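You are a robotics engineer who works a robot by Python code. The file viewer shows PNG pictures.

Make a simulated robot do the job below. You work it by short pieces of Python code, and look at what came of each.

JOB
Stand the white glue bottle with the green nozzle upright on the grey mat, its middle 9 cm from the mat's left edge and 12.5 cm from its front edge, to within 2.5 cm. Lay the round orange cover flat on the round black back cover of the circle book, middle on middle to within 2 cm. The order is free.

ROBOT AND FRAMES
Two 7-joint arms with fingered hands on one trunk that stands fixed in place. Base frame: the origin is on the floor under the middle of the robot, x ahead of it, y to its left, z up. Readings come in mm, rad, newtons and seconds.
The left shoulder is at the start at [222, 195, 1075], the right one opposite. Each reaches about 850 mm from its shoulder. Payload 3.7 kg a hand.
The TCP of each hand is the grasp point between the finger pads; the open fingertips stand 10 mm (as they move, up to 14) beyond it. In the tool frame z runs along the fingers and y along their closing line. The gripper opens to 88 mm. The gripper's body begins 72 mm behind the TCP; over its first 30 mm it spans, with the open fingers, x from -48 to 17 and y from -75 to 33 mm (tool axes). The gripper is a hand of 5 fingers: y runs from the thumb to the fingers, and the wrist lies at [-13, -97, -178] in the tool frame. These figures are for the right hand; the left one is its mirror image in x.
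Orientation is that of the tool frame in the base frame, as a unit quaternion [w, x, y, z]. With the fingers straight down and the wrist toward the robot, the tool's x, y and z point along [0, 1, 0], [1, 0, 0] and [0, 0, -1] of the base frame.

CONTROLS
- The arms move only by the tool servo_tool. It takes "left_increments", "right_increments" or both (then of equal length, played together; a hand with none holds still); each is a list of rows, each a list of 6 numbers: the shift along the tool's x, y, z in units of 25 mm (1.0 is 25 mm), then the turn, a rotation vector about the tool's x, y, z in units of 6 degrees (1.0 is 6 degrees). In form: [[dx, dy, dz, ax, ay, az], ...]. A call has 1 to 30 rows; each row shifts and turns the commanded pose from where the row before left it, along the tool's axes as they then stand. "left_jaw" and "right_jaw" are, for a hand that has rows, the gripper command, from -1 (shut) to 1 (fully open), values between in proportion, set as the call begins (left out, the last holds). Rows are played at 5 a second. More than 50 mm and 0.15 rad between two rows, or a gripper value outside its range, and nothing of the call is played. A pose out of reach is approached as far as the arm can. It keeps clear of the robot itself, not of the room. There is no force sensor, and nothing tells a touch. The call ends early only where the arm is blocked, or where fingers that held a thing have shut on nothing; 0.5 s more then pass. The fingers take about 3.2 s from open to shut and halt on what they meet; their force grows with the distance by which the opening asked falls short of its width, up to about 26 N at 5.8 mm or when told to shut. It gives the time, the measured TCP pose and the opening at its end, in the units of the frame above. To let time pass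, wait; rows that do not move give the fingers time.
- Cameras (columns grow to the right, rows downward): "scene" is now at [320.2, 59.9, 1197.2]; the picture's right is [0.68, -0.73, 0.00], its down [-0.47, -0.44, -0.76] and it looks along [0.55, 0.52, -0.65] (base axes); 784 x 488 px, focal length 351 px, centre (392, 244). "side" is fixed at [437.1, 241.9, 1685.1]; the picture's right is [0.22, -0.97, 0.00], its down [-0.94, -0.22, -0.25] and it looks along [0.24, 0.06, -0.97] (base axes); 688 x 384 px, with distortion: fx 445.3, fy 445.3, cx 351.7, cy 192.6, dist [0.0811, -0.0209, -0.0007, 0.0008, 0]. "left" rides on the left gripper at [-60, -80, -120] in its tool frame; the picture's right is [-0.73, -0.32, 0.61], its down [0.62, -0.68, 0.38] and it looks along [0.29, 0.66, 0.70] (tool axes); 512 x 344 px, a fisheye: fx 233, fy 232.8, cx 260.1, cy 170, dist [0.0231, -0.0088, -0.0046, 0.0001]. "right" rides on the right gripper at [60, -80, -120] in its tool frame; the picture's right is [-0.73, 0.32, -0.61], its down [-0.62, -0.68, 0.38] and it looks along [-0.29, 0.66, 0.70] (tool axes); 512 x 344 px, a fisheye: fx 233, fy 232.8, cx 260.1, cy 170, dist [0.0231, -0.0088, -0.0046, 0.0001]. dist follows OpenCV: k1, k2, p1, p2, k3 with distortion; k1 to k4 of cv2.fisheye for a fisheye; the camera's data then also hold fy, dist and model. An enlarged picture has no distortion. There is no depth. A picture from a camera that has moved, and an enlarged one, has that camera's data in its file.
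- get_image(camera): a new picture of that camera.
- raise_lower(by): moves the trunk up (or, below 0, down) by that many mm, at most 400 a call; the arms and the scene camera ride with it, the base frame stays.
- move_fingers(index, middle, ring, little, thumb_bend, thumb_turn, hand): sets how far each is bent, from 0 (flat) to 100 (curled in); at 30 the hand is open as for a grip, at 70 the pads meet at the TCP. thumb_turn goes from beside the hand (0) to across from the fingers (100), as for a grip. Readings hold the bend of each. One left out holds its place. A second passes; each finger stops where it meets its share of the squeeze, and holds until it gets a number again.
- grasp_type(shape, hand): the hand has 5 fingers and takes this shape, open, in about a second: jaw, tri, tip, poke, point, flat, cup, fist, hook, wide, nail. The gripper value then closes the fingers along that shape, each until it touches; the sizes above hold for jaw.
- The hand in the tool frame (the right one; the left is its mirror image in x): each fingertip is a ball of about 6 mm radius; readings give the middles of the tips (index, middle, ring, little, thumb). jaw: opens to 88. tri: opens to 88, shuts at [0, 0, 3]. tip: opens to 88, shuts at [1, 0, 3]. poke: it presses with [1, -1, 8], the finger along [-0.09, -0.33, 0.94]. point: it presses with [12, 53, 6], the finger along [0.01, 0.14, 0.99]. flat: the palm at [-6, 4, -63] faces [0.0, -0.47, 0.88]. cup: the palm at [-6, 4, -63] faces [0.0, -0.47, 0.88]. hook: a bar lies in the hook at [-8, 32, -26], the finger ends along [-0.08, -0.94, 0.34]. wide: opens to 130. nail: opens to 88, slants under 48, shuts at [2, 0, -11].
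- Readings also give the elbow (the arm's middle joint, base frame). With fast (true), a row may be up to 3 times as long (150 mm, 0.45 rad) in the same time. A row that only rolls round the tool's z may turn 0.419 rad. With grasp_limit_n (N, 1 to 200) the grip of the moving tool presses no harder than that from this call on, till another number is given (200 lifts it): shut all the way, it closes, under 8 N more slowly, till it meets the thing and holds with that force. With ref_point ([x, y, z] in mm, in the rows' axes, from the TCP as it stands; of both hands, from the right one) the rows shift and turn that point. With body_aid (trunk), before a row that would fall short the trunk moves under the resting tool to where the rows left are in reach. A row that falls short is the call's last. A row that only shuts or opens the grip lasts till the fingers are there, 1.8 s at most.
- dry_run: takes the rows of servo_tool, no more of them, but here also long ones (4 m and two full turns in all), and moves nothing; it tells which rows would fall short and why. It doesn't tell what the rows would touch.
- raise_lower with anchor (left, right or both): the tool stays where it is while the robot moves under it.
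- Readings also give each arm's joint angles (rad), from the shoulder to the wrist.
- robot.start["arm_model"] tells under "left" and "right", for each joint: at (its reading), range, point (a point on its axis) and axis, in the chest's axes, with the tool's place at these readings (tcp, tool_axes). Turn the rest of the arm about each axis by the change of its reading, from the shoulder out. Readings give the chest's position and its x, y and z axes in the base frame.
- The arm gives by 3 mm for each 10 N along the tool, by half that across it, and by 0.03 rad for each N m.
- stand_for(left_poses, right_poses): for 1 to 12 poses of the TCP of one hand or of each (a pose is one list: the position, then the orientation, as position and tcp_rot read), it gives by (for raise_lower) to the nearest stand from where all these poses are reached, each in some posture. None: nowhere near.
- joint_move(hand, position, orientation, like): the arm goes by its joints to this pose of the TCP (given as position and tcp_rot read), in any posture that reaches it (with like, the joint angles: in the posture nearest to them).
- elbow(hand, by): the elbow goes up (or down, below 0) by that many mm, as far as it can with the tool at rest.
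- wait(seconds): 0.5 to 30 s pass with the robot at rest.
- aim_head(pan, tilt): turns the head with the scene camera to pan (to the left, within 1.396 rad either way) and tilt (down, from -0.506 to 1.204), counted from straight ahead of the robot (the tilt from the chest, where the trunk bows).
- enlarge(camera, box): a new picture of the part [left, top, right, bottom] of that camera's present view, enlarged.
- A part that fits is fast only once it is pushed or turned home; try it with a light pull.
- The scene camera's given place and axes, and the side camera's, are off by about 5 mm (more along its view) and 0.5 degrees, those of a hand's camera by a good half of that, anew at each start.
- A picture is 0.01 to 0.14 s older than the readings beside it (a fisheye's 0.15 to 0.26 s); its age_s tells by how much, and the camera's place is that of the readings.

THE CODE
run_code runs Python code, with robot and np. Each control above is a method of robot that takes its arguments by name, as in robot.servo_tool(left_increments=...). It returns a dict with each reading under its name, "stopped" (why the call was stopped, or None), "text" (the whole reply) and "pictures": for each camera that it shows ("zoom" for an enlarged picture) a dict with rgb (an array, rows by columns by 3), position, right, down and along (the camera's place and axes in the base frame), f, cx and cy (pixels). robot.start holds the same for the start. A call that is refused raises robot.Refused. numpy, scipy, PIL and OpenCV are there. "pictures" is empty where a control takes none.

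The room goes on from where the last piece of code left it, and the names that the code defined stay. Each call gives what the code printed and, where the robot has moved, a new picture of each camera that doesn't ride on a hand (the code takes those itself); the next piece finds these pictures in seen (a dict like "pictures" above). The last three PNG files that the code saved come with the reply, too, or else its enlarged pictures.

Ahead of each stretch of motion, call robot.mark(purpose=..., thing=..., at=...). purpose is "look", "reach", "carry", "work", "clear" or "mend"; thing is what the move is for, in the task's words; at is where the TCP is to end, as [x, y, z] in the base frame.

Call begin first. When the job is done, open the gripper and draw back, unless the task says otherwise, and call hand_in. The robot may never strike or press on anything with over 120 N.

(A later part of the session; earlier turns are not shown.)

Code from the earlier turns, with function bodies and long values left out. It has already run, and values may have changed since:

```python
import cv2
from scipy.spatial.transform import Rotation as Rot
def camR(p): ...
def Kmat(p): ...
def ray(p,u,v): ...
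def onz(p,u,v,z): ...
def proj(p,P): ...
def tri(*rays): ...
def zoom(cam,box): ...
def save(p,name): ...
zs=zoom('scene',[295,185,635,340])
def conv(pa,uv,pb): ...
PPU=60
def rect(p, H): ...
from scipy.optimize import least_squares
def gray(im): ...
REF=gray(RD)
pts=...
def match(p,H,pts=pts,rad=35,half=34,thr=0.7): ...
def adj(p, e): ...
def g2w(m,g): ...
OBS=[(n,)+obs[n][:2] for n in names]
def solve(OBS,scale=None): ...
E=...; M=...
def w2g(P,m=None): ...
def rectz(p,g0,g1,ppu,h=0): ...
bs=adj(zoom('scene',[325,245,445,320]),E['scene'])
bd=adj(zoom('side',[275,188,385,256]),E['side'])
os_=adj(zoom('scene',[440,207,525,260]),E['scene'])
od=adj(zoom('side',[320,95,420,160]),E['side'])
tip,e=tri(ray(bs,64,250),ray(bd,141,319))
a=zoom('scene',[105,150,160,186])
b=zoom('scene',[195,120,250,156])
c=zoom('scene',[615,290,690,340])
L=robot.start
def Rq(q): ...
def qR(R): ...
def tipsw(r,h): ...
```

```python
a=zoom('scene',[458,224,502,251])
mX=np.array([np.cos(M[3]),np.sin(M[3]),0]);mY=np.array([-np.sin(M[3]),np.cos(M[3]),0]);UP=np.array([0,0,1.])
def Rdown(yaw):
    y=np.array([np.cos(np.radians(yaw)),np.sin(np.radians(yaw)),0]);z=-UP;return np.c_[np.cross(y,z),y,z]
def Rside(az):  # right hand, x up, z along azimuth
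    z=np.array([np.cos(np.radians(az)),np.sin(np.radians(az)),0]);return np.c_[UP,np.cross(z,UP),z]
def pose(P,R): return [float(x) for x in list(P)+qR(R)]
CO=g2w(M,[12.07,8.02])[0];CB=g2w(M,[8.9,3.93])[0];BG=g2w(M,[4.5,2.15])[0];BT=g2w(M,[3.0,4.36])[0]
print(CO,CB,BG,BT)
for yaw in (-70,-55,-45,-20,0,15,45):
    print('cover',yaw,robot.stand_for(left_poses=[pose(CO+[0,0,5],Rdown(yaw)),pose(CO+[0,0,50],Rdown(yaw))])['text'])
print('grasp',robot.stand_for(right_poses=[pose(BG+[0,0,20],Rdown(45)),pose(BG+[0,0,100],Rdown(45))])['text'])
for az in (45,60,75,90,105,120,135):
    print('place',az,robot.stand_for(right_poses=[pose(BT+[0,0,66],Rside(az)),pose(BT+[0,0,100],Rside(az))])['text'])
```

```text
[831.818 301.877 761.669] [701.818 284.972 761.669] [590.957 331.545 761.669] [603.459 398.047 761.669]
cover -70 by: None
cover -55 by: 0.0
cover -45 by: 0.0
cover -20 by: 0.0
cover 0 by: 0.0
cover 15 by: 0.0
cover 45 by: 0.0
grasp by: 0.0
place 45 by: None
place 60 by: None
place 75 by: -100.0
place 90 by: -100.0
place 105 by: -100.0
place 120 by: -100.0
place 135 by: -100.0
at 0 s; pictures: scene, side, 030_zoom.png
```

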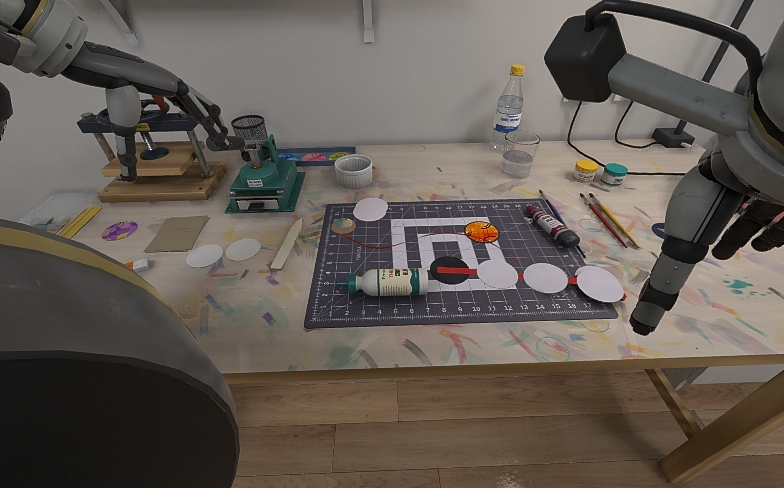

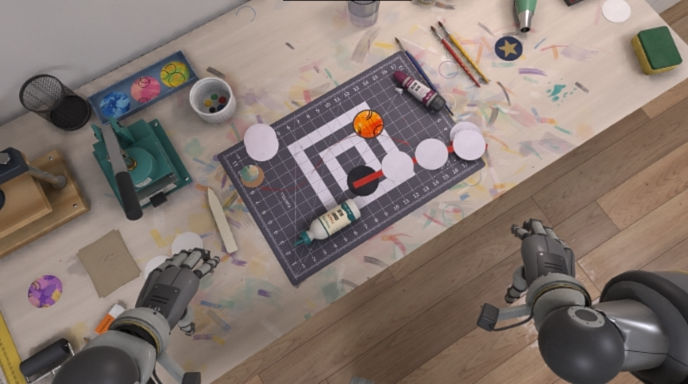

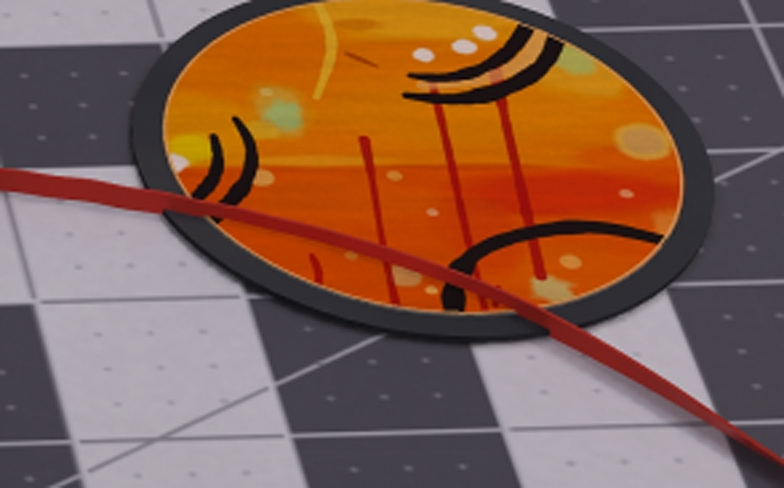

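```python
from scipy.interpolate import CubicSpline,PchipInterpolator
ST=dict(robot.start)
def upd(r):
    global ST
    ST.update({k:v for k,v in r.items() if k!='pictures'});return r
def cur(h): return np.array(ST[h+'_position'],float),Rq(ST[h+'_tcp_rot'])
def rows_from(P0,R0,poses):
    out=[]
    for P,R in poses:
        out.append([float(x) for x in np.r_[R0.T@(P-P0)/25,np.degrees(Rot.from_matrix(R0.T@R).as_rotvec())/6]]);P0,R0=P,R
    return out
def path(P0,R0,wps,step=28,rstep=6,n=None):
    Ps=[P0]+[np.array(w[0],float) for w in wps];Rs=[R0]+[w[1] for w in wps]
    rv=[Rot.from_matrix(R@R0.T).as_rotvec() for R in Rs]
    d=[max(np.linalg.norm(Ps[i+1]-Ps[i])/step,np.degrees(Rot.from_matrix(Rs[i].T@Rs[i+1]).magnitude())/rstep,1e-3) for i in range(len(wps))]
    s=np.r_[0,np.cumsum(d)];f=PchipInterpolator(s,np.c_[Ps,rv])
    if n is None: n=int(min(30,np.ceil(s[-1]*1.25)+1))
    t=np.arange(1,n+1)/n;t=0.5*t+0.5*(3*t**2-2*t**3)
    return [(x[:3],Rot.from_rotvec(x[3:]).as_matrix()@R0) for x in f(t*s[-1])]
def plan(h,wps,**k):
    P0,R0=cur(h);return rows_from(P0,R0,path(P0,R0,wps,**k))
def show(h):
    P,R=cur(h);print('t',ST['t'],'stopped',ST['stopped'],h,P,'z',R[:,2],'y',R[:,1],'open',ST[h+'_opening'],'bend',ST[h+'_bend'])
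    print(' tips',ST[h+'_fingertips'],'\n q',ST[h+'_joint angles'],'elbow',ST[h+'_elbow'],'trunk',ST['trunk travel left (down, up)'])
robot.mark(purpose='reach',thing='round orange cover',at=[832,302,762])
r=upd(robot.grasp_type(shape='nail',hand='left'));print(r['text'])
a=zoom('scene',[90,80,260,186])
```

```text
t: 0.9
left_position: [412.2, 461.7, 1027.8]
left_tcp_rot: [0.0, 0.707, 0.707, 0.0]
left_opening: 87.4
left_shape: nail
left_bend: [30.0, 90.0, 92.0, 92.0, 30.0, 97.0]
left_fingertips: [[-1.2, 48.9, 2.6], [6.4, -3.0, -34.9], [21.2, -6.7, -41.7], [31.4, -7.5, -47.3], [-0.2, -50.2, 1.5]]
left_joint angles: [0.056, 1.021, 1.545, 2.286, 1.614, -1.901, 0.175]
left_elbow: [142.0, 493.9, 949.0]
right_position: [553.4, 34.7, 1036.2]
right_tcp_rot: [0.0, 0.707, 0.707, 0.0]
right_opening: 87.8
right_shape: jaw
right_bend: [30.0, 30.0, 30.0, 30.0, 30.0, 97.0]
right_fingertips: [[5.8, 49.4, 2.3], [-9.3, 49.6, 3.9], [-22.8, 49.7, 0.6], [-36.2, 47.3, -16.6], [0.5, -50.4, 1.4]]
right_joint angles: [2.334, 0.284, -1.206, 2.189, -1.88, 2.004, -1.396]
right_elbow: [544.2, -262.8, 1129.1]
trunk travel left (down, up): [-103.0, 313.0]
chest position: [206.2, -1.2, 1085.3]
chest axes: [[0.8096, 0.0, -0.5869], [0.0, 1.0, 0.0], [0.5869, 0.0, 0.8096]]
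head pan, tilt: [0.752, 0.709]
at 1 s; pictures: scene, side, 048_zoom.png
```

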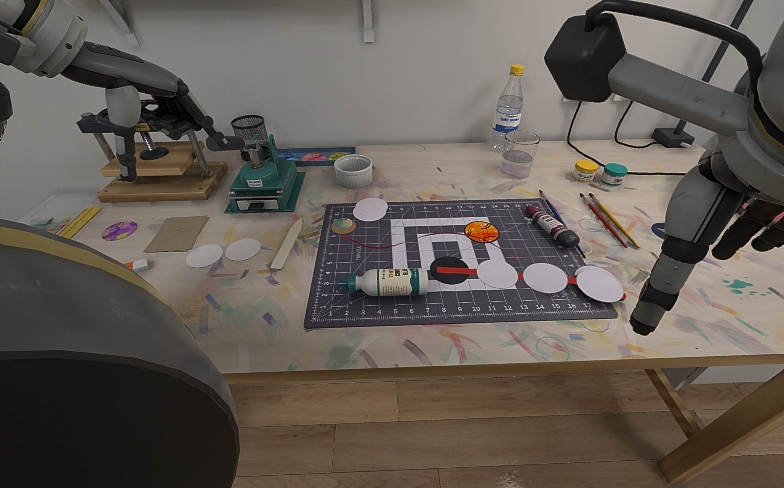

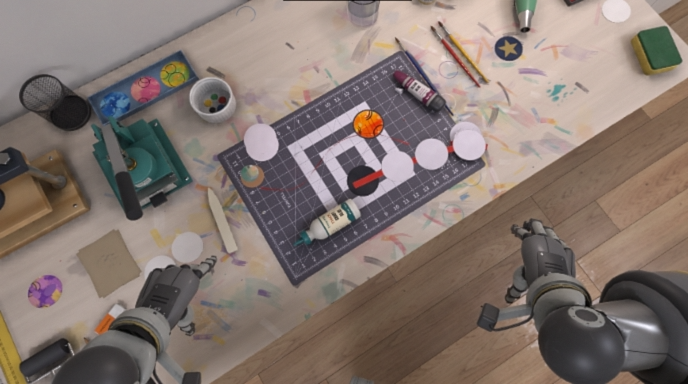

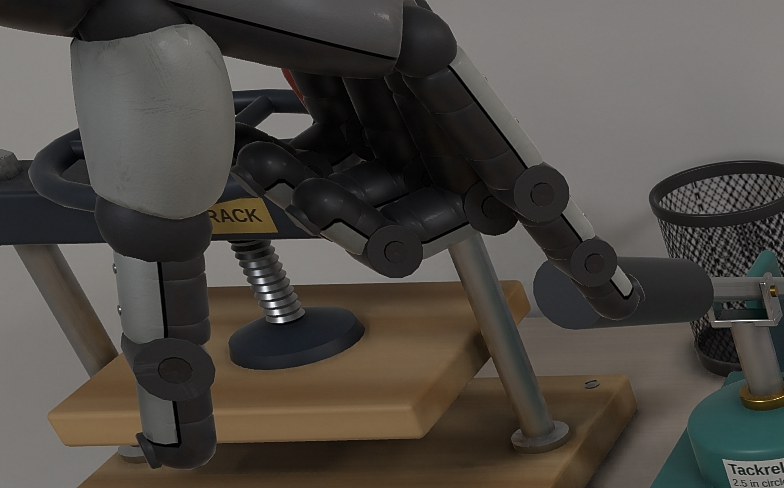

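```python
AM=robot.start['arm_model']
def fk(h,q,chest=None):
    m=AM[h];Rr=np.eye(3);t=np.zeros(3);pts=[]
    for i in range(7):
        p=np.array(m['point'][i]);pts.append(Rr@p+t)
        Ri=Rot.from_rotvec(np.array(m['axis'][i])/np.linalg.norm(m['axis'][i])*(q[i]-m['at'][i])).as_matrix()
        t=Rr@(p-Ri@p)+t;Rr=Rr@Ri
    cp,C=chest if chest else (np.array(ST['chest position']),np.array(ST['chest axes']).T)
    return cp+C@(Rr@np.array(m['tcp'])+t),C@Rr@np.array(m['tool_axes']).T,np.array([cp+C@p for p in pts])
def ik(h,P,R,q0,chest=None,w=1.0):
    lo,hi=np.array(AM[h]['range']).T
    def res(q):
        p,r,_=fk(h,q,chest);return np.r_[p-P,200*Rot.from_matrix(R.T@r).as_rotvec(),w*(q-q0)]
    s=least_squares(res,np.clip(q0,lo+1e-3,hi-1e-3),bounds=(lo,hi));return s.x,np.linalg.norm(s.fun[:6])
print(fk('left',ST['left_joint angles'])[:2])
for yaw in (-50,-45,-40):
    rows=plan('left',[(np.array([680,350,930.]),Rdown(yaw*.7)),(CO+[0,0,45],Rdown(yaw)),(CO+[0,0,5],Rdown(yaw))])
    print(yaw,len(rows),robot.dry_run(left_increments=rows)['text'])
    q,e=ik('left',CO+[0,0,5],Rdown(yaw),np.array(ST['left_joint angles']));print(q,e,fk('left',q)[2][[3,5,6]])
```

```text
(array([ 411.495,  459.617, 1025.9  ]), array([[-0.   ,  1.   , -0.001],
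       [ 1.   ,  0.   ,  0.   ],
       [ 0.   , -0.001, -1.   ]]))
-50 26 every row is in reach
left fingertips at the last pose, as now bent (base frame): [[862.0, 263.0, 764.0], [835.0, 308.0, 801.0], [843.0, 320.0, 808.0], [850.0, 327.0, 813.0], [799.0, 339.0, 765.0]]
[-1.152  2.389  1.527  0.9    2.103 -0.891 -0.971] 0.034073238803481135 [[ 479.827  399.394 1017.809]
 [ 779.297  384.238  944.547]
 [ 800.473  358.894  900.641]]
-45 26 every row is in reach
left fingertips at the last pose, as now bent (base frame): [[865.0, 266.0, 764.0], [834.0, 308.0, 801.0], [841.0, 321.0, 808.0], [847.0, 329.0, 813.0], [795.0, 336.0, 765.0]]
[-0.743  2.566  0.483  0.969  0.065  0.618  1.777] 0.07429490692514196 [[ 508.649  363.346 1104.513]
 [ 772.109  379.304  944.474]
 [ 795.568  355.972  900.613]]
-40 26 every row is in reach
left fingertips at the last pose, as now bent (base frame): [[868.0, 269.0, 764.0], [833.0, 308.0, 801.0], [839.0, 322.0, 808.0], [845.0, 330.0, 813.0], [792.0, 333.0, 765.0]]
[-0.712  2.566  0.449  1.03   0.077  0.53   1.847] 0.07589065945175405 [[ 507.15   364.114 1112.97 ]
 [ 765.587  373.827  944.464]
 [ 790.993  352.622  900.608]]
at 1 s; pictures: scene, side
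```

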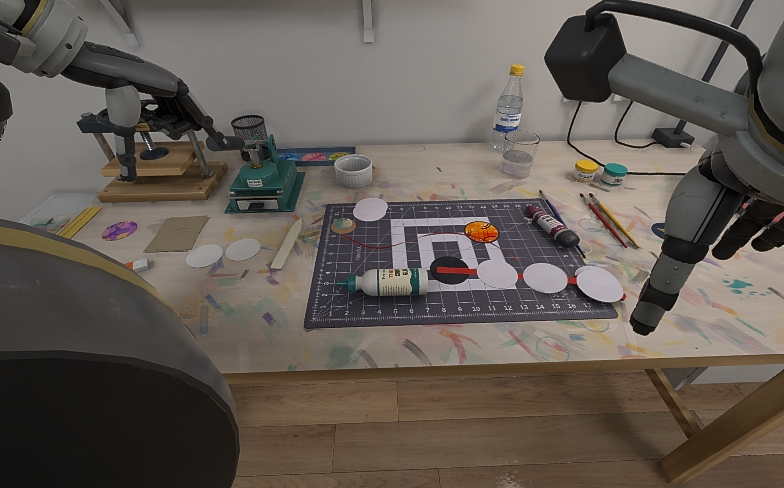

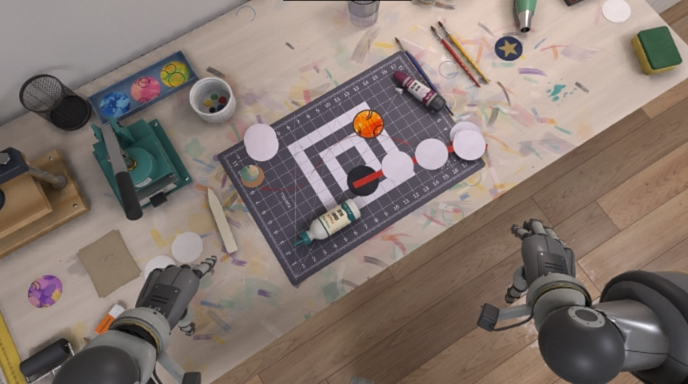

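```python
YAW=-50
robot.mark(purpose='reach',thing='round orange cover',at=[float(x) for x in CO+[0,0,8]])
rows=plan('left',[(np.array([680,355,925.]),Rdown(YAW*.7)),(CO+[0,0,42],Rdown(YAW))])
r=upd(robot.servo_tool(left_increments=rows,left_jaw=0.73));show('left')
HL1=robot.get_image(camera='left')['pictures']['left'];save(HL1,'hl.png')
a=zoom('scene',[420,170,550,260])
```

```text
t 6.2 stopped None left [829.9 300.6 802.9] z [-0.004  0.001 -1.   ] y [ 0.643 -0.766 -0.003] open 74.1 bend [35.0, 93.0, 95.0, 96.0, 36.0, 98.0]
 tips [[-0.5, 43.7, 3.3], [7.1, -3.4, -40.2], [20.8, -6.5, -46.9], [31.3, -7.1, -51.9], [0.2, -44.9, 2.4]] 
 q [-0.913, 2.386, 1.143, 0.97, 2.393, -0.815, -1.005] elbow [480.5, 402.3, 1070.4] trunk [-103.0, 313.0]
at 6 s; pictures: scene, side, hl.png
```

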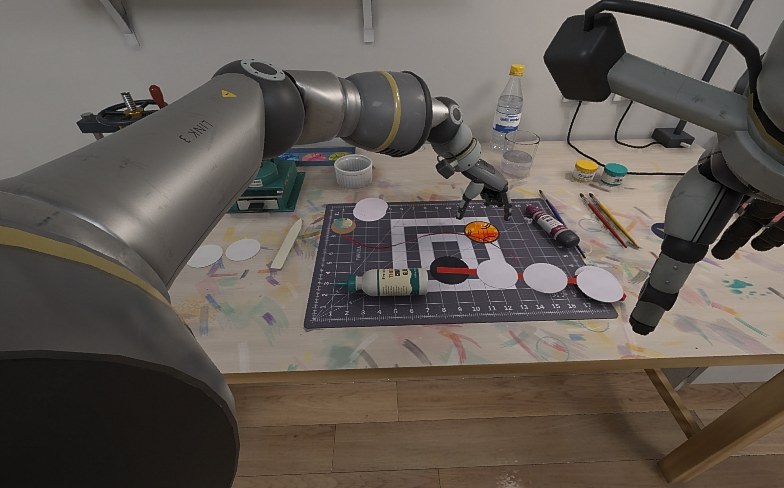

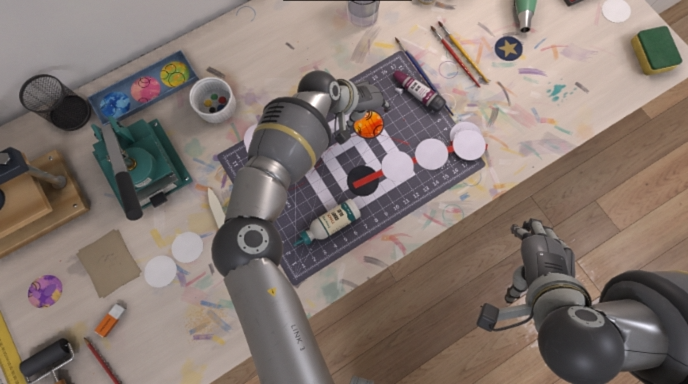

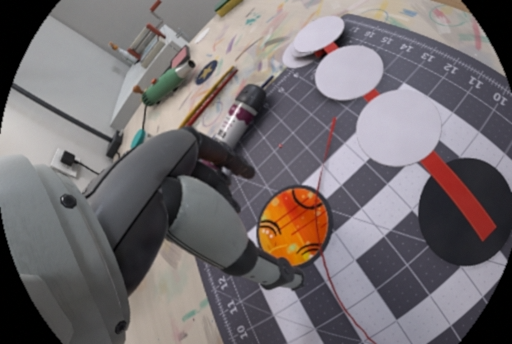

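```python
def match2(p,e,pts,rad=20,half=30,thr=0.75):
    pa=adj(p,e);im=gray(rectz(pa,(-1,-1),(19,13),PPU));out=[]
    for gx,gy in pts:
        u=int(round((gx+1)*PPU));v=int(round((13-gy)*PPU))
        T=REF[v-half:v+half+1,u-half:u+half+1];W=im[v-half-rad:v+half+rad+1,u-half-rad:u+half+rad+1]
        if W.shape!=(2*(half+rad)+1,)*2 or W.min()<3: continue
        r=cv2.matchTemplate(W,T,cv2.TM_CCOEFF_NORMED);_,m,_,(x,y)=cv2.minMaxLoc(r)
        if m<thr or not(0<x<2*rad and 0<y<2*rad): continue
        dx=.5*(r[y,x-1]-r[y,x+1])/(r[y,x-1]-2*r[y,x]+r[y,x+1]);dy=.5*(r[y-1,x]-r[y+1,x])/(r[y-1,x]-2*r[y,x]+r[y+1,x])
        g=[gx+(x+dx-rad)/PPU,gy-(y+dy-rad)/PPU];out.append((gx,gy,*proj(pa,g2w(M,g))[0],g[0]-gx,g[1]-gy))
    return np.array(out)
pp=[(x,y) for x in range(7,16) for y in (1,2,5,6,7,8,9,10,11)]
o=match2(HL1,E['left'],pp,thr=0.8);print(o)
OBS.append(('left',HL1,o[:,:4]))
M2,E2=solve(OBS);print(E2)
def marks(p,e,P,rad=None,col=(0,255,0)):
    im=p['rgb'].copy();pa=adj(p,e);P=np.atleast_2d(P)
    for X,(u,v) in zip(P,proj(pa,P)):
        rr=3 if rad is None else rad*p['f']/((X-pa['position'])@pa['along'])
        cv2.circle(im,(int(round(u)),int(round(v))),int(rr),col,1)
    return im
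T=tipsw(ST,'left')[[0,4]];T1=T.copy()
z1=zoom('scene',[445,190,525,245]);z2=zoom('side',[335,90,405,145]);z3=zoom('left',[200,140,350,300])
save(marks(z1,E2['scene'],T,6),'a.png');save(marks(z2,E2['side'],T,6),'b.png');save(marks(z3,E2['left'],T,6),'c.png')
```

```text
[[  8.      5.    461.524 266.153   0.128   0.022]
 [  8.      6.    430.652 294.19    0.133   0.019]
 [  9.      5.    437.505 236.088   0.149   0.011]
 [  9.      6.    407.768 263.524   0.151   0.017]
 [  9.      7.    376.052 288.718   0.154   0.035]
 [ 10.      5.    412.892 207.745   0.159  -0.006]
 [ 10.      6.    384.352 234.226   0.164   0.018]
 [ 10.      7.    354.943 258.814   0.165   0.036]
 [ 10.      8.    326.172 279.786   0.181   0.035]
 [ 10.      9.    302.457 305.448  -0.063   0.058]
 [ 11.      1.    468.556  91.385   0.146  -0.029]
 [ 11.      2.    452.915 111.765   0.152  -0.018]
 [ 11.      5.    388.702 182.47    0.166  -0.013]
 [ 11.      6.    362.117 207.595   0.168   0.015]
 [ 11.      7.    335.052 231.109   0.172   0.033]
 [ 11.      8.    308.985 251.837   0.184   0.028]
 [ 11.     11.    240.45  300.305   0.2     0.083]
 [ 12.      1.    443.802  76.747   0.156  -0.03 ]
 [ 12.      2.    427.795  95.477   0.162  -0.02 ]
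 [ 12.      5.    365.759 160.409   0.185  -0.012]
 [ 12.      6.    341.32  183.67    0.189   0.012]
 [ 12.      7.    316.922 205.569   0.199   0.016]
 [ 12.      8.    292.563 226.267   0.213   0.042]
 [ 13.      1.    420.519  64.648   0.167  -0.032]
 [ 13.      2.    404.397  81.86    0.177  -0.024]
 [ 13.      5.    345.215 142.136   0.19    0.   ]
 [ 13.      6.    322.986 163.417   0.198   0.011]
 [ 13.      7.    300.648 183.924   0.215   0.017]
 [ 13.      8.    278.691 203.688   0.229   0.037]
 [ 13.      9.    258.191 222.125   0.228   0.054]
 [ 14.      1.    399.128  54.771   0.178  -0.034]
 [ 14.      2.    383.478  70.195   0.199  -0.054]
 [ 14.      5.    327.165 126.352   0.207   0.001]
 [ 14.      6.    306.905 146.16    0.21    0.01 ]
 [ 14.      7.    286.575 165.657   0.218   0.021]
 [ 14.      8.    266.784 184.474   0.225   0.036]
 [ 15.      2.    364.581  58.637   0.313  -0.17 ]
 [ 15.      5.    311.549 113.151   0.223  -0.001]
 [ 15.      6.    292.94  131.564   0.224   0.009]
 [ 15.      7.    274.456 149.89    0.226   0.02 ]]
cost 107.77437877030246 mat [471.265 367.312 764.371  -0.783  25.219] sd [1.18  1.24  2.081 0.003 0.071]
{'scene': array([ 4.144,  3.667, -8.082, -0.002, -0.007,  0.005]), 'side': array([ 0.396, -1.06 ,  4.043, -0.002, -0.001, -0.   ]), 'left': array([ 3.68 , -3.584,  1.119,  0.004,  0.002,  0.001]), 'right': array([ 3.52 ,  3.217, -3.024, -0.   ,  0.003, -0.004])}
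at 6 s; pictures: a.png, b.png, c.png
```

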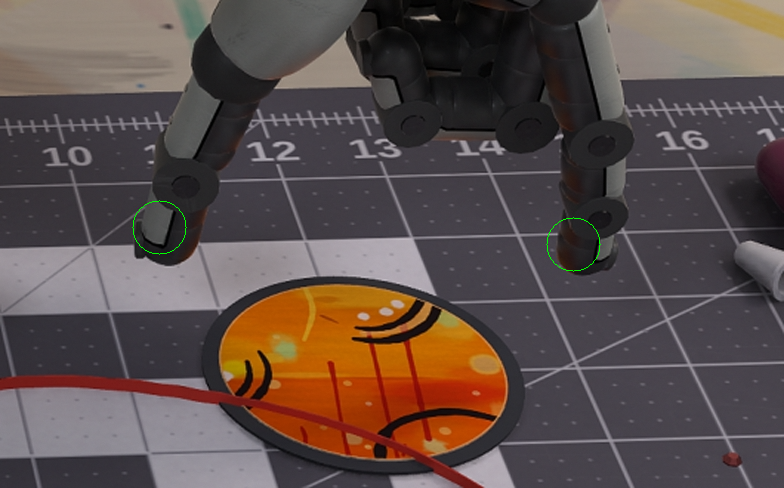

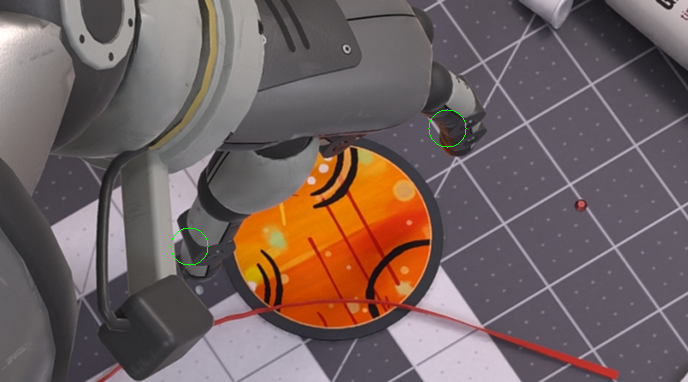

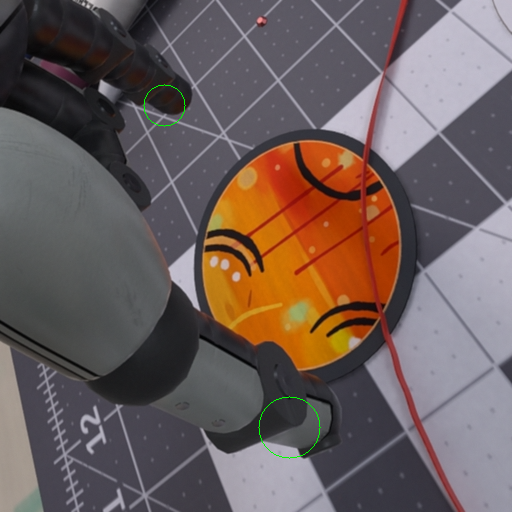

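```python
def pnp(p,o,e0):
    s=least_squares(lambda e:(proj(adj(p,e),g2w(M,o[:,:2]))-o[:,2:4]).ravel(),e0,loss='cauchy',f_scale=0.4,x_scale=[1,1,1,.005,.005,.005])
    return s.x,np.median(np.abs(s.fun))
eL,m=pnp(HL1,o,E['left']);print(eL,m)
for nm,a,b,c,t in (('index',(585,247),(459,138),(170,96),T[0]),('thumb',(168,238),(198,258),(305,425),T[1])):
    P,e=tri(ray(adj(z1,E['scene']),*a),ray(adj(z2,E['side']),*b),ray(adj(z3,eL),*c))
    print(nm,P,e,w2g(P),'true-read',P-t)
print('cam true-read',adj(HL1,eL)['position']-HL1['position'])
z1=zoom('scene',[448,196,480,222]);z2=zoom('scene',[492,196,524,222])
```

```text
[ 1.695  2.583  1.498  0.001  0.005 -0.002] 0.11687921574061022
index [857.61  269.31  797.929] [1.0145108636540923, 1.3619654920743967, 1.267884388623688] [[13.698  7.826 36.261]] true-read [ 0.026  2.513 -1.531]
thumb [800.436 338.436 797.792] [1.2099623050119708, 0.9378041831661827, 1.9054192623496362] [[10.174  8.171 36.124]] true-read [-0.754  3.304 -2.853]
cam true-read [-0.231  1.542 -3.059]
at 6 s; pictures: 061_zoom.png, 062_zoom.png
```

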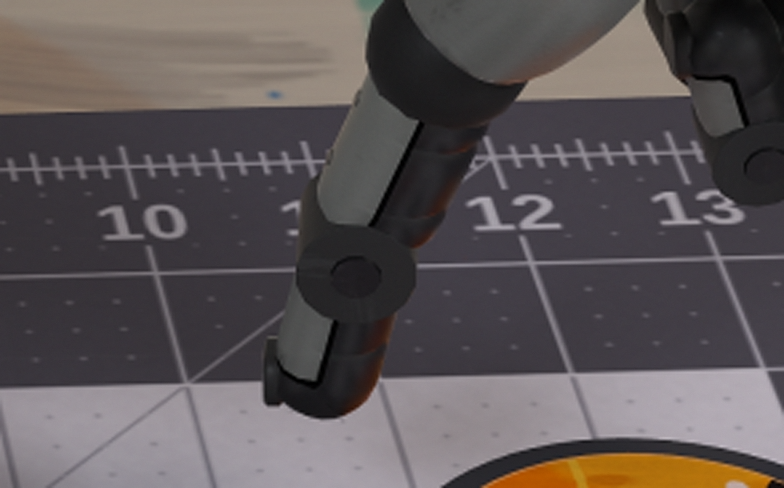

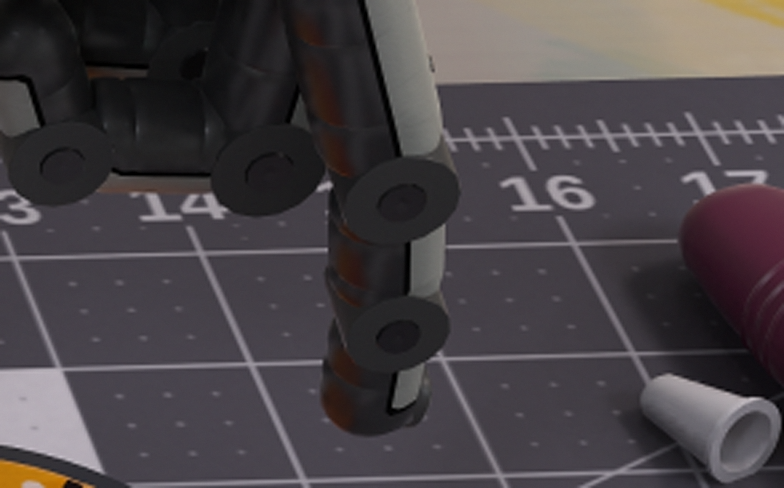

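```python
P,R=cur('left')
rows=plan('left',[(P+3.0*mX+[0,0,-30.5],R)],n=5)
r=upd(robot.servo_tool(left_increments=rows));show('left');print('moved',cur('left')[0]-P)
z1=zoom('scene',[448,205,520,250]);z2=zoom('side',[335,95,405,150]);z3=zoom('left',[210,140,360,310])
```

```text
t 7.5 stopped None left [834.1 298.  772.7] z [-0.003  0.001 -1.   ] y [ 0.645 -0.765 -0.003] open 74.1 bend [35.0, 93.0, 95.0, 96.0, 36.0, 98.0]
 tips [[-0.5, 43.7, 3.3], [7.1, -3.4, -40.2], [20.8, -6.5, -46.9], [31.3, -7.1, -51.9], [0.2, -44.9, 2.4]] 
 q [-0.99, 2.421, 1.169, 0.904, 2.416, -0.796, -1.059] elbow [490.4, 396.8, 1047.8] trunk [-103.0, 313.0]
moved [  4.2  -2.6 -30.2]
at 8 s; pictures: scene, side, 064_zoom.png, 065_zoom.png, 066_zoom.png
```

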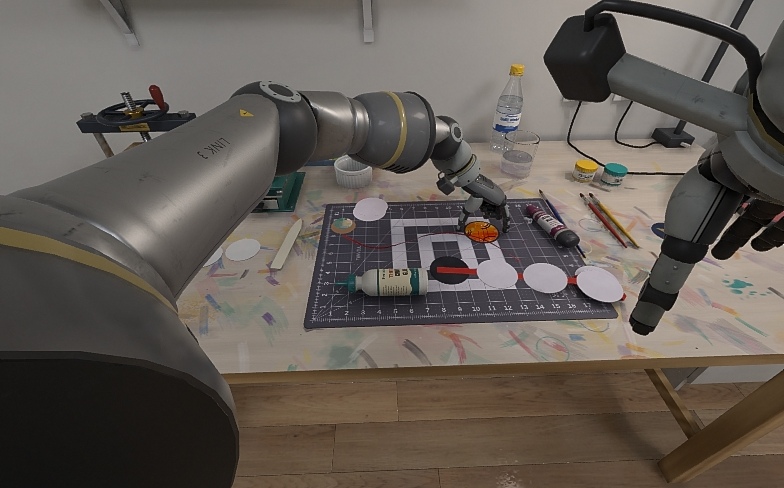

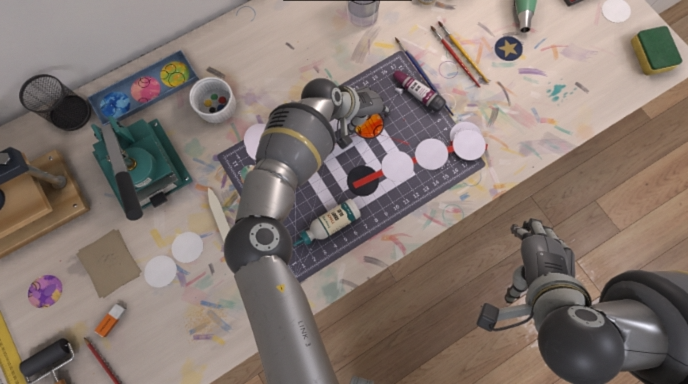

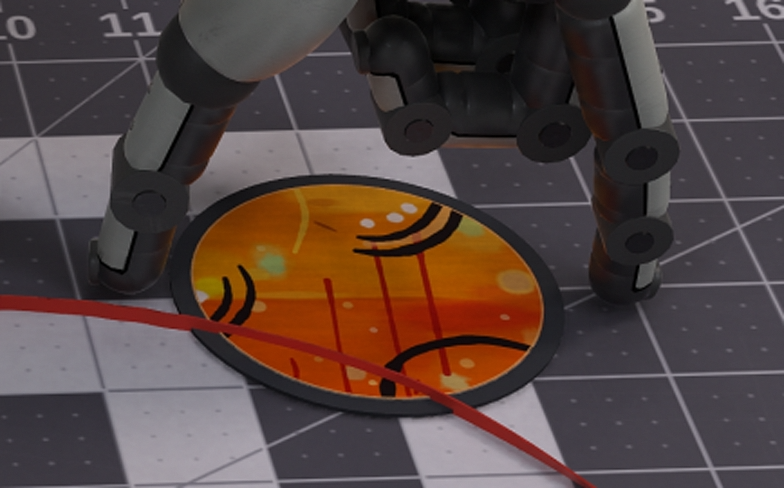

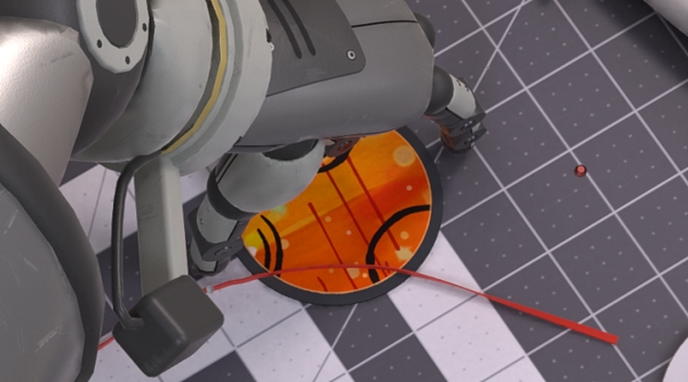

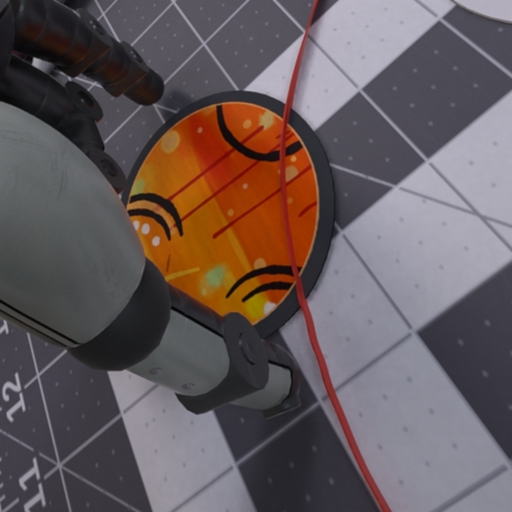

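```python
HL2=robot.get_image(camera='left')['pictures']['left']
o=match2(HL2,eL,pp,thr=0.8);eL2,m=pnp(HL2,o,eL);print(eL2,m,len(o))
print('cam moved',adj(HL2,eL2)['position']-adj(HL1,eL)['position'],HL2['position']-HL1['position'])
T=tipsw(ST,'left')[[0,4]]
for nm,a,b,c,t in (('index',(622,275),(459,135),(145,86),T[0]),('thumb',(133,262),(208,256),(270,382),T[1])):
    P,e=tri(ray(adj(z1,E['scene']),*a),ray(adj(z2,E['side']),*b),ray(adj(z3,eL2),*c))
    print(nm,P,e,w2g(P),'true-read',P-t)
# cover height from its painted dots
for a,c in (((374,224),(157,242)),((513,281),(170,142)),((270,263),(217,275))):
    P,e=tri(ray(adj(z1,E['scene']),*a),ray(adj(z3,eL2),*c));print(w2g(P),e)
z4=zoom('left',[230,145,290,195])
```

```text
[-0.568  1.367 -2.968  0.001  0.001 -0.   ] 0.1335816050471692 34
cam moved [  1.809  -1.22  -26.949] [  3.   -2.  -31.9]
index [861.067 267.156 767.97 ] [0.4181029265478977, 0.8472101149059562, 1.2228555234333622] [[13.855  7.861  6.302]] true-read [-0.81   2.885 -1.318]
thumb [803.828 336.14  766.729] [1.717572229127195, 1.2827648186444398, 2.203630721293814] [[10.333  8.201  5.06 ]] true-read [-1.478  3.68  -3.686]
[[12.317  8.874 -1.85 ]] [1.0465822477443083, 1.0465822477442082]
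[[13.161  8.087  0.198]] [0.27083063668789453, 0.2708306366878946]
[[11.43   8.317  1.398]] [0.32275998581913035, 0.3227599858192592]
at 8 s; pictures: 069_zoom.png
```

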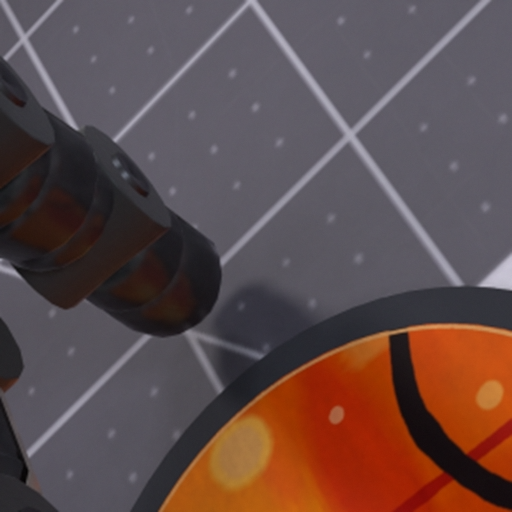

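```python
def clean(o):
    k=(np.hypot(o[:,0]-12.06,o[:,1]-8)>1.9)&~((o[:,1]>1.2)&(o[:,1]<5.5)&(o[:,0]>7));return o[k]
z3=zoom('left',[220,110,430,320])
pp2=[(x,y) for x in range(7,17) for y in (1,5,6,7,8,9,10,11)]
o=clean(match2(z3,eL2,pp2,thr=0.8));e3,m=pnp(z3,o,eL2);print(e3,m,len(o),z3['position'],adj(z3,e3)['position'])
o=clean(match2(HL1,eL,pp2,thr=0.8));e1,m=pnp(HL1,o,eL);print(e1,m,len(o),HL1['position'],adj(HL1,e1)['position'])
o=clean(match2(HL2,eL2,pp2,thr=0.8));e2,m=pnp(HL2,o,eL2);print(e2,m,len(o),HL2['position'],adj(HL2,e2)['position'])
zs2=zoom('scene',[295,185,635,340]);o=match2(zs2,E['scene'],pts,thr=0.8);es,m=pnp(zs2,o,E['scene']);print(es,m,len(o),zs2['position'],adj(zs2,es)['position'],adj(zs,E['scene'])['position'],np.median(o[:,4:],0))
z1=zoom('scene',[488,216,520,238]);z2=zoom('side',[370,105,402,123])
def bright(im,g=0.55): return (255*(im/255.)**g).astype(np.uint8)
save(bright(z1['rgb']),'a.png');save(bright(z2['rgb']),'b.png');z4=zoom('left',[230,145,290,195]);save(bright(z4['rgb']),'c.png')
```

```text
[-0.279  1.589 -3.011  0.004 -0.002 -0.001] 0.14880343177614463 10 [736.5 320.7 891.7] [734.838 323.178 893.363]
[ 1.879  2.546  1.34   0.001  0.004 -0.002] 0.07859221225439228 22 [733.5 322.7 923.6] [733.025 324.218 920.554]
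[-0.466  1.314 -3.028  0.001  0.001  0.   ] 0.06492030283814643 18 [736.5 320.7 891.7] [734.959 322.97  893.593]
[ 0.165  2.714 -4.536 -0.001 -0.007  0.005] 0.07161570773334347 9 [ 320.5   59.7 1197.1] [ 316.811   56.017 1197.988] [ 316.902   55.209 1198.918] [ 0.001 -0.003]
at 8 s; pictures: a.png, b.png, c.png
```

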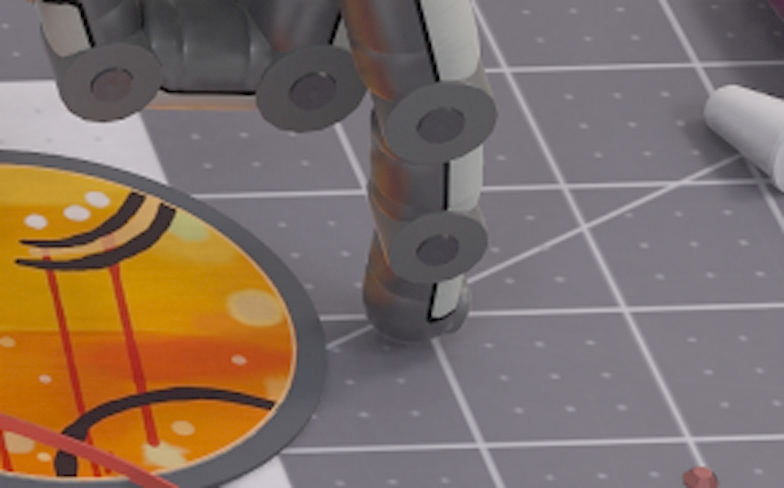

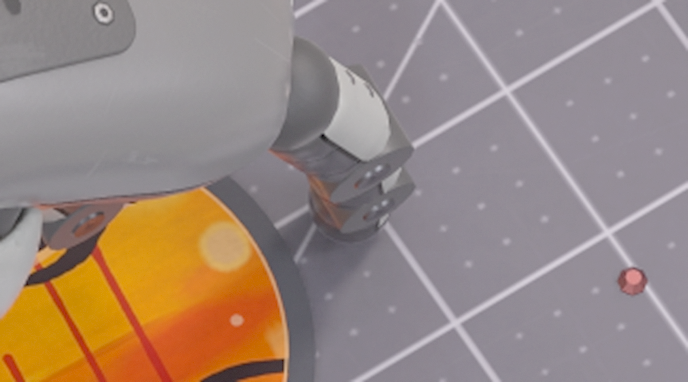

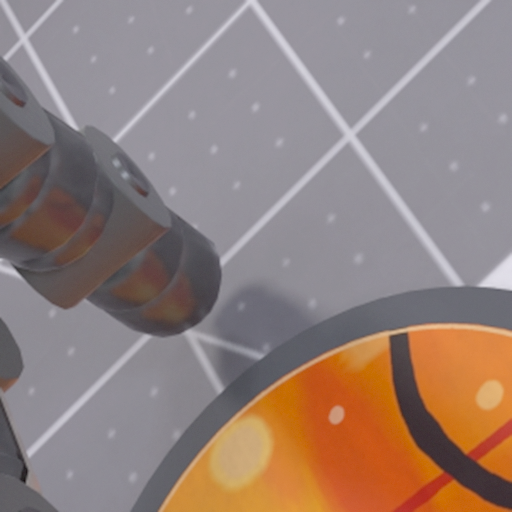

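```python
rs=[ray(adj(z1,es),409,297),ray(adj(z2,E['side']),349,203),ray(adj(z4,e2),164,278)]
for idx in ((0,1,2),(0,1),(0,2),(1,2)):
    P,e=tri(*[rs[i] for i in idx]);print(idx,w2g(P),e)
for p,e,g in ((z1,es,(15,8)),(z2,E['side'],(15,8)),(z4,e2,(15,8))): print(proj(adj(p,e),g2w(M,g)))
for p,e,rr in ((z1,es,46),(z2,E['side'],39),(z4,e2,57)):
    pa=adj(p,e);print(rr/p['f']*((P-pa['position'])@pa['along']))
```

```text
(0, 1, 2) [[13.825  7.851  6.447]] [0.25908468986958494, 0.9987118813207557, 1.1897644332822683]
(0, 1) [[13.806  7.799  7.233]] [0.09955783146627614, 0.09955783146608989]
(0, 2) [[13.865  7.906  5.477]] [0.4285652504680444, 0.4285652504681515]
(1, 2) [[13.801  7.842  7.394]] [1.058296460765075, 1.0582964607651393]
[[626.874 310.609]]
[[507.875  88.731]]
[[ 92.079 148.636]]
5.643540784404484
5.361671327359442
5.507350574629342
at 8 s; pictures: none, as the robot has not moved
```

```python
r=upd(robot.servo_tool(left_increments=[[0,0,2/25,0,0,0]]));show('left')
r=upd(robot.servo_tool(left_increments=[[0]*6],left_jaw=-1,grasp_limit_n=5));show('left')
z1=zoom('scene',[448,205,520,250]);z2=zoom('side',[335,95,405,150]);z3=zoom('left',[210,140,360,310])
```

```text
t 8.0 stopped None left [835.2 300.1 770.7] z [-0.001  0.002 -1.   ] y [ 0.645 -0.765 -0.002] open 74.1 bend [35.0, 93.0, 95.0, 96.0, 36.0, 98.0]
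 tips [[-0.5, 43.7, 3.3], [7.1, -3.4, -40.2], [20.8, -6.5, -46.9], [31.3, -7.1, -51.9], [0.2, -44.9, 2.4]] 
 q [-0.995, 2.424, 1.173, 0.894, 2.417, -0.798, -1.065] elbow [493.6, 394.3, 1049.0] trunk [-103.0, 313.0]
t 11.3 stopped None left [834.9 299.8 770.7] z [-0.001  0.002 -1.   ] y [ 0.645 -0.765 -0.002] open 0.0 bend [76.0, 93.0, 95.0, 96.0, 55.0, 100.0]
 tips [[-4.8, 2.6, -10.5], [7.1, -3.4, -40.2], [20.8, -6.5, -46.9], [31.3, -7.1, -51.9], [-2.1, -6.9, -10.4]] 
 q [-0.995, 2.424, 1.173, 0.895, 2.417, -0.798, -1.065] elbow [493.6, 394.3, 1049.0] trunk [-103.0, 313.0]
at 11 s; pictures: scene, side, 077_zoom.png, 078_zoom.png, 079_zoom.png
```

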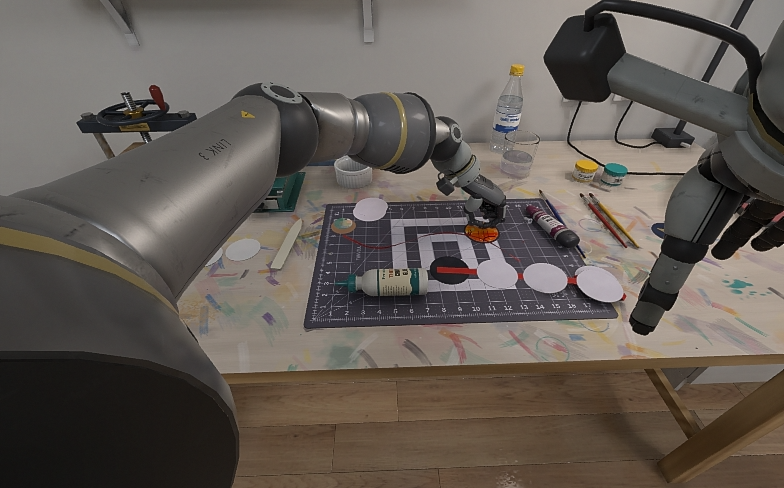

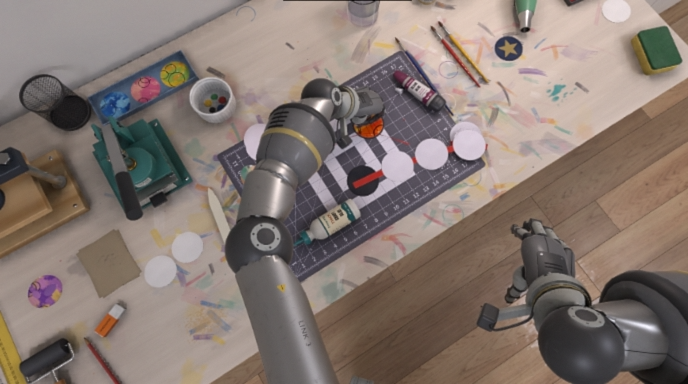

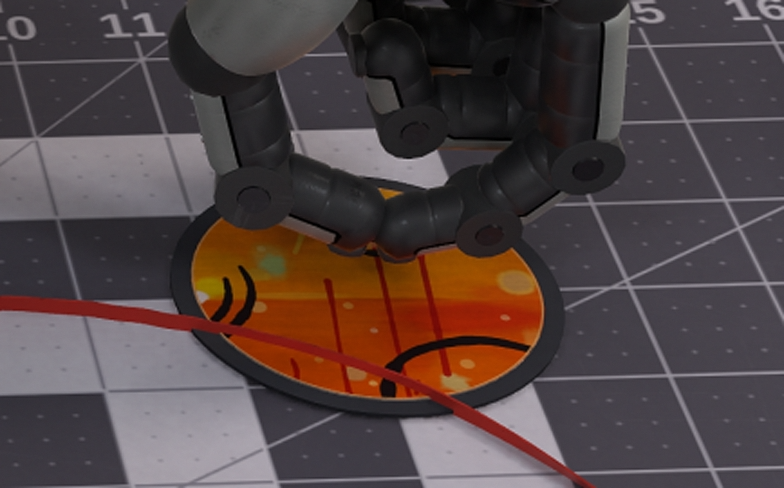

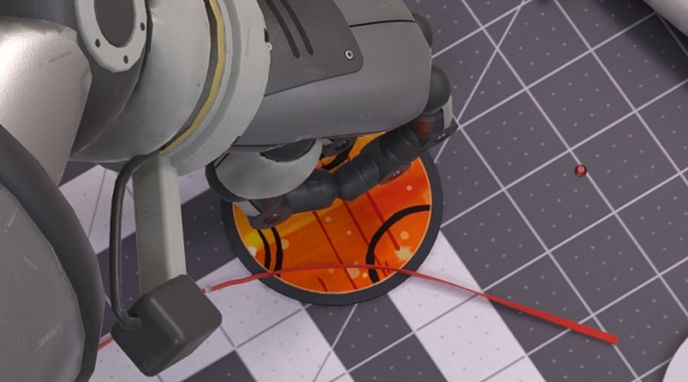

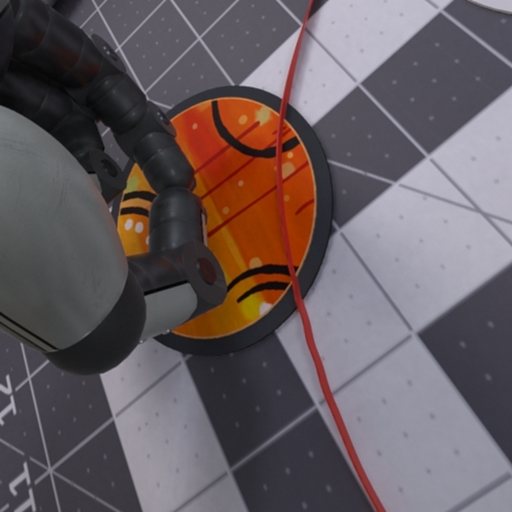

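```python
robot.mark(purpose='mend',thing='round orange cover',at=[835,300,769])
ims=[]
for op in (56,64,69,75):
    r=upd(robot.servo_tool(left_increments=[[0]*6],left_jaw=op/44-1))
    print(op,ST['t'],ST['left_opening'],ST['left_position'],ST['left_bend'],ST['left_fingertips'][0],ST['left_fingertips'][4])
    ims.append(bright(zoom('scene',[448,205,520,250])['rgb'],.7))
save(np.vstack([np.hstack(ims[:2]),np.hstack(ims[2:])]),'a.png')
```

```text
56 12.4 55.8 [834.9, 299.8, 770.7] [48.0, 93.0, 95.0, 96.0, 38.0, 100.0] [0.6, 33.9, -5.9] [-0.6, -34.0, -7.7]
64 13.2 63.6 [834.9, 299.8, 770.7] [43.0, 93.0, 95.0, 96.0, 38.0, 100.0] [0.2, 38.2, -0.9] [0.7, -39.8, -1.9]
69 13.8 68.7 [834.9, 299.8, 770.7] [40.0, 93.0, 95.0, 96.0, 38.0, 100.0] [1.0, 39.9, 2.3] [0.0, -40.9, 1.4]
75 14.7 77.5 [834.9, 299.8, 771.0] [36.0, 93.0, 95.0, 96.0, 35.0, 99.0] [-0.1, 42.3, 4.0] [0.1, -41.8, 3.6]
at 15 s; pictures: scene, side, a.png
```

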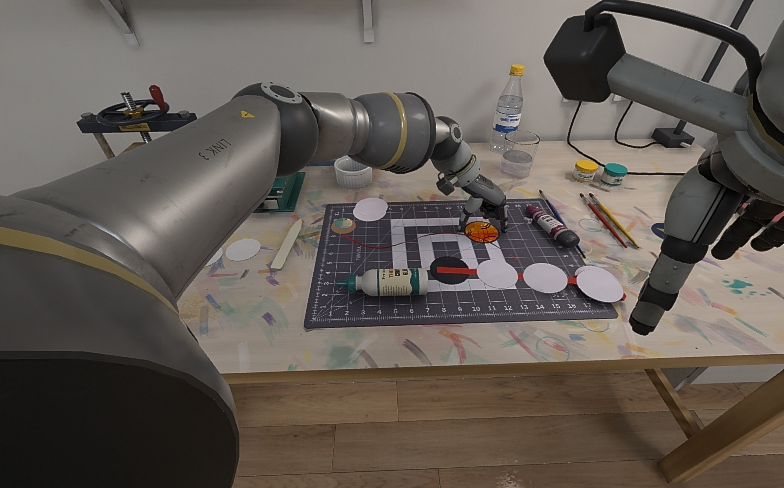

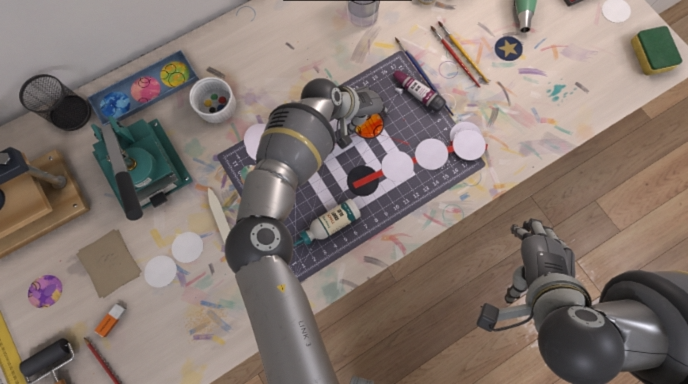

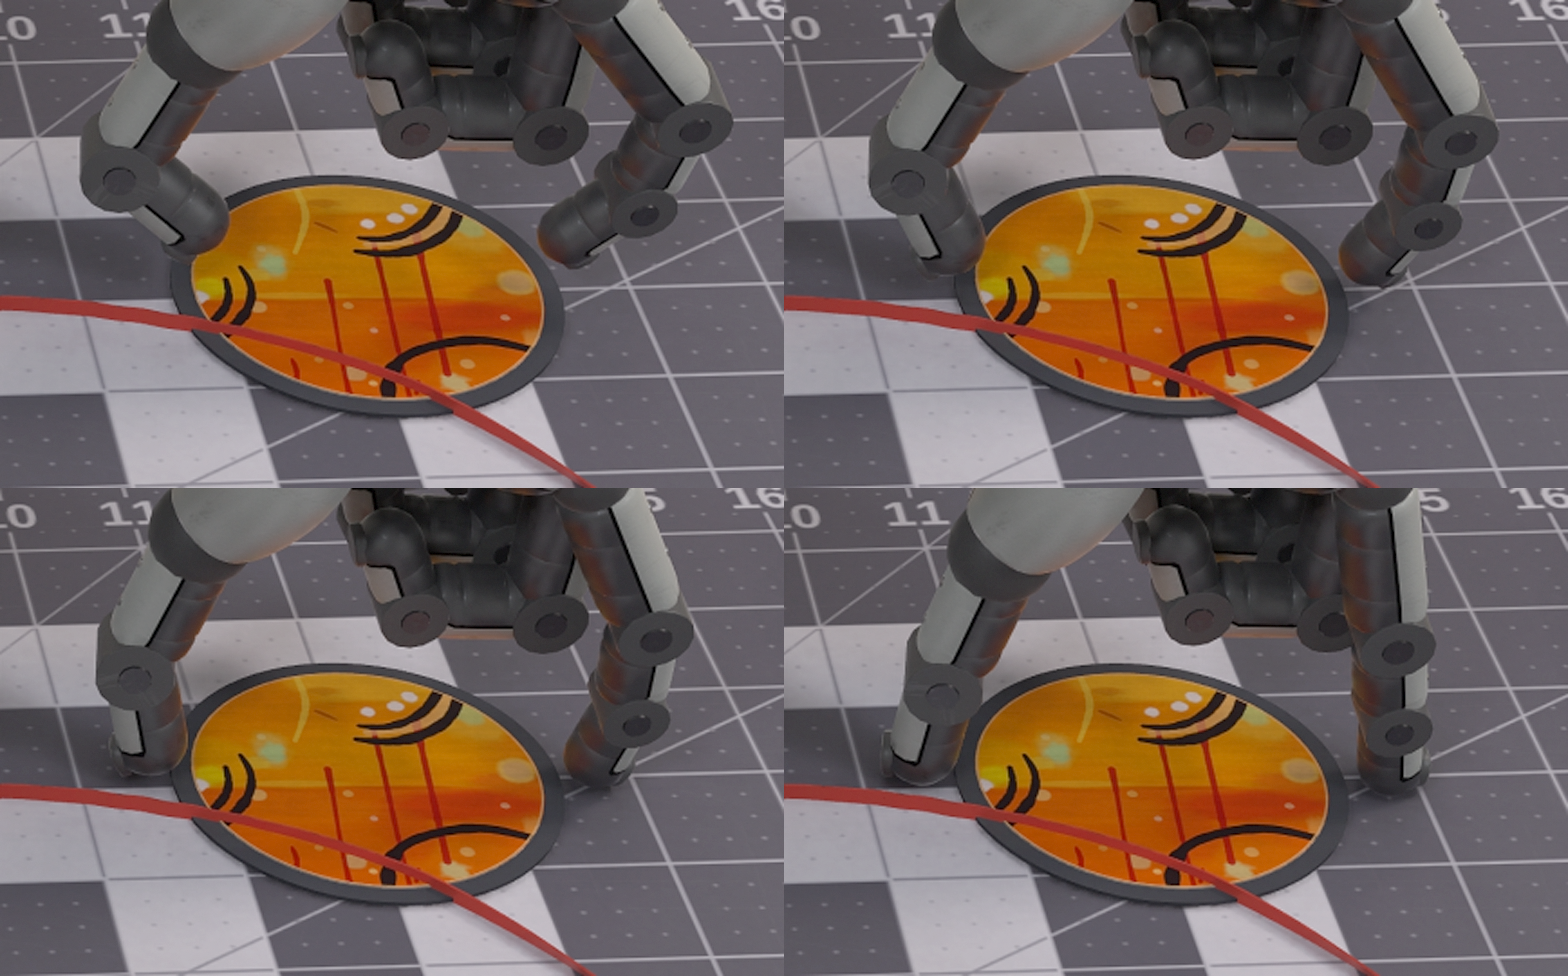

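```python
robot.mark(purpose='reach',thing='round orange cover',at=[835,300,763])
r=upd(robot.servo_tool(left_increments=[[0]*6,[0,0,1/25,0,0,0],[0,0,1.5/25,0,0,0],[0,0,1.5/25,0,0,0],[0,0,1.5/25,0,0,0]],left_jaw=60/44-1));show('left')
def views():
    a=zoom('scene',[448,210,484,240]);b=zoom('scene',[484,210,520,240]);c=zoom('left',[230,145,290,195]);d=zoom('left',[255,235,330,305])
    save(bright(np.hstack([a['rgb'],b['rgb']]),.65),'a.png');save(bright(np.hstack([c['rgb'],d['rgb']]),.65),'b.png');return a,b,c,d
V=views()
```

```text
t 15.8 stopped None left [832.6 299.  771.8] z [ 0.004 -0.005 -1.   ] y [ 0.645 -0.765  0.006] open 71.8 bend [41.0, 100.0, 100.0, 100.0, 39.0, 100.0]
 tips [[-0.3, 37.2, 3.4], [6.7, -2.2, -48.6], [21.0, -5.6, -52.7], [31.6, -5.6, -57.9], [-0.3, -36.8, 2.7]] 
 q [-1.0, 2.424, 1.176, 0.89, 2.421, -0.794, -1.07] elbow [490.2, 395.1, 1050.0] trunk [-103.0, 313.0]
at 16 s; pictures: scene, side, a.png, b.png
```

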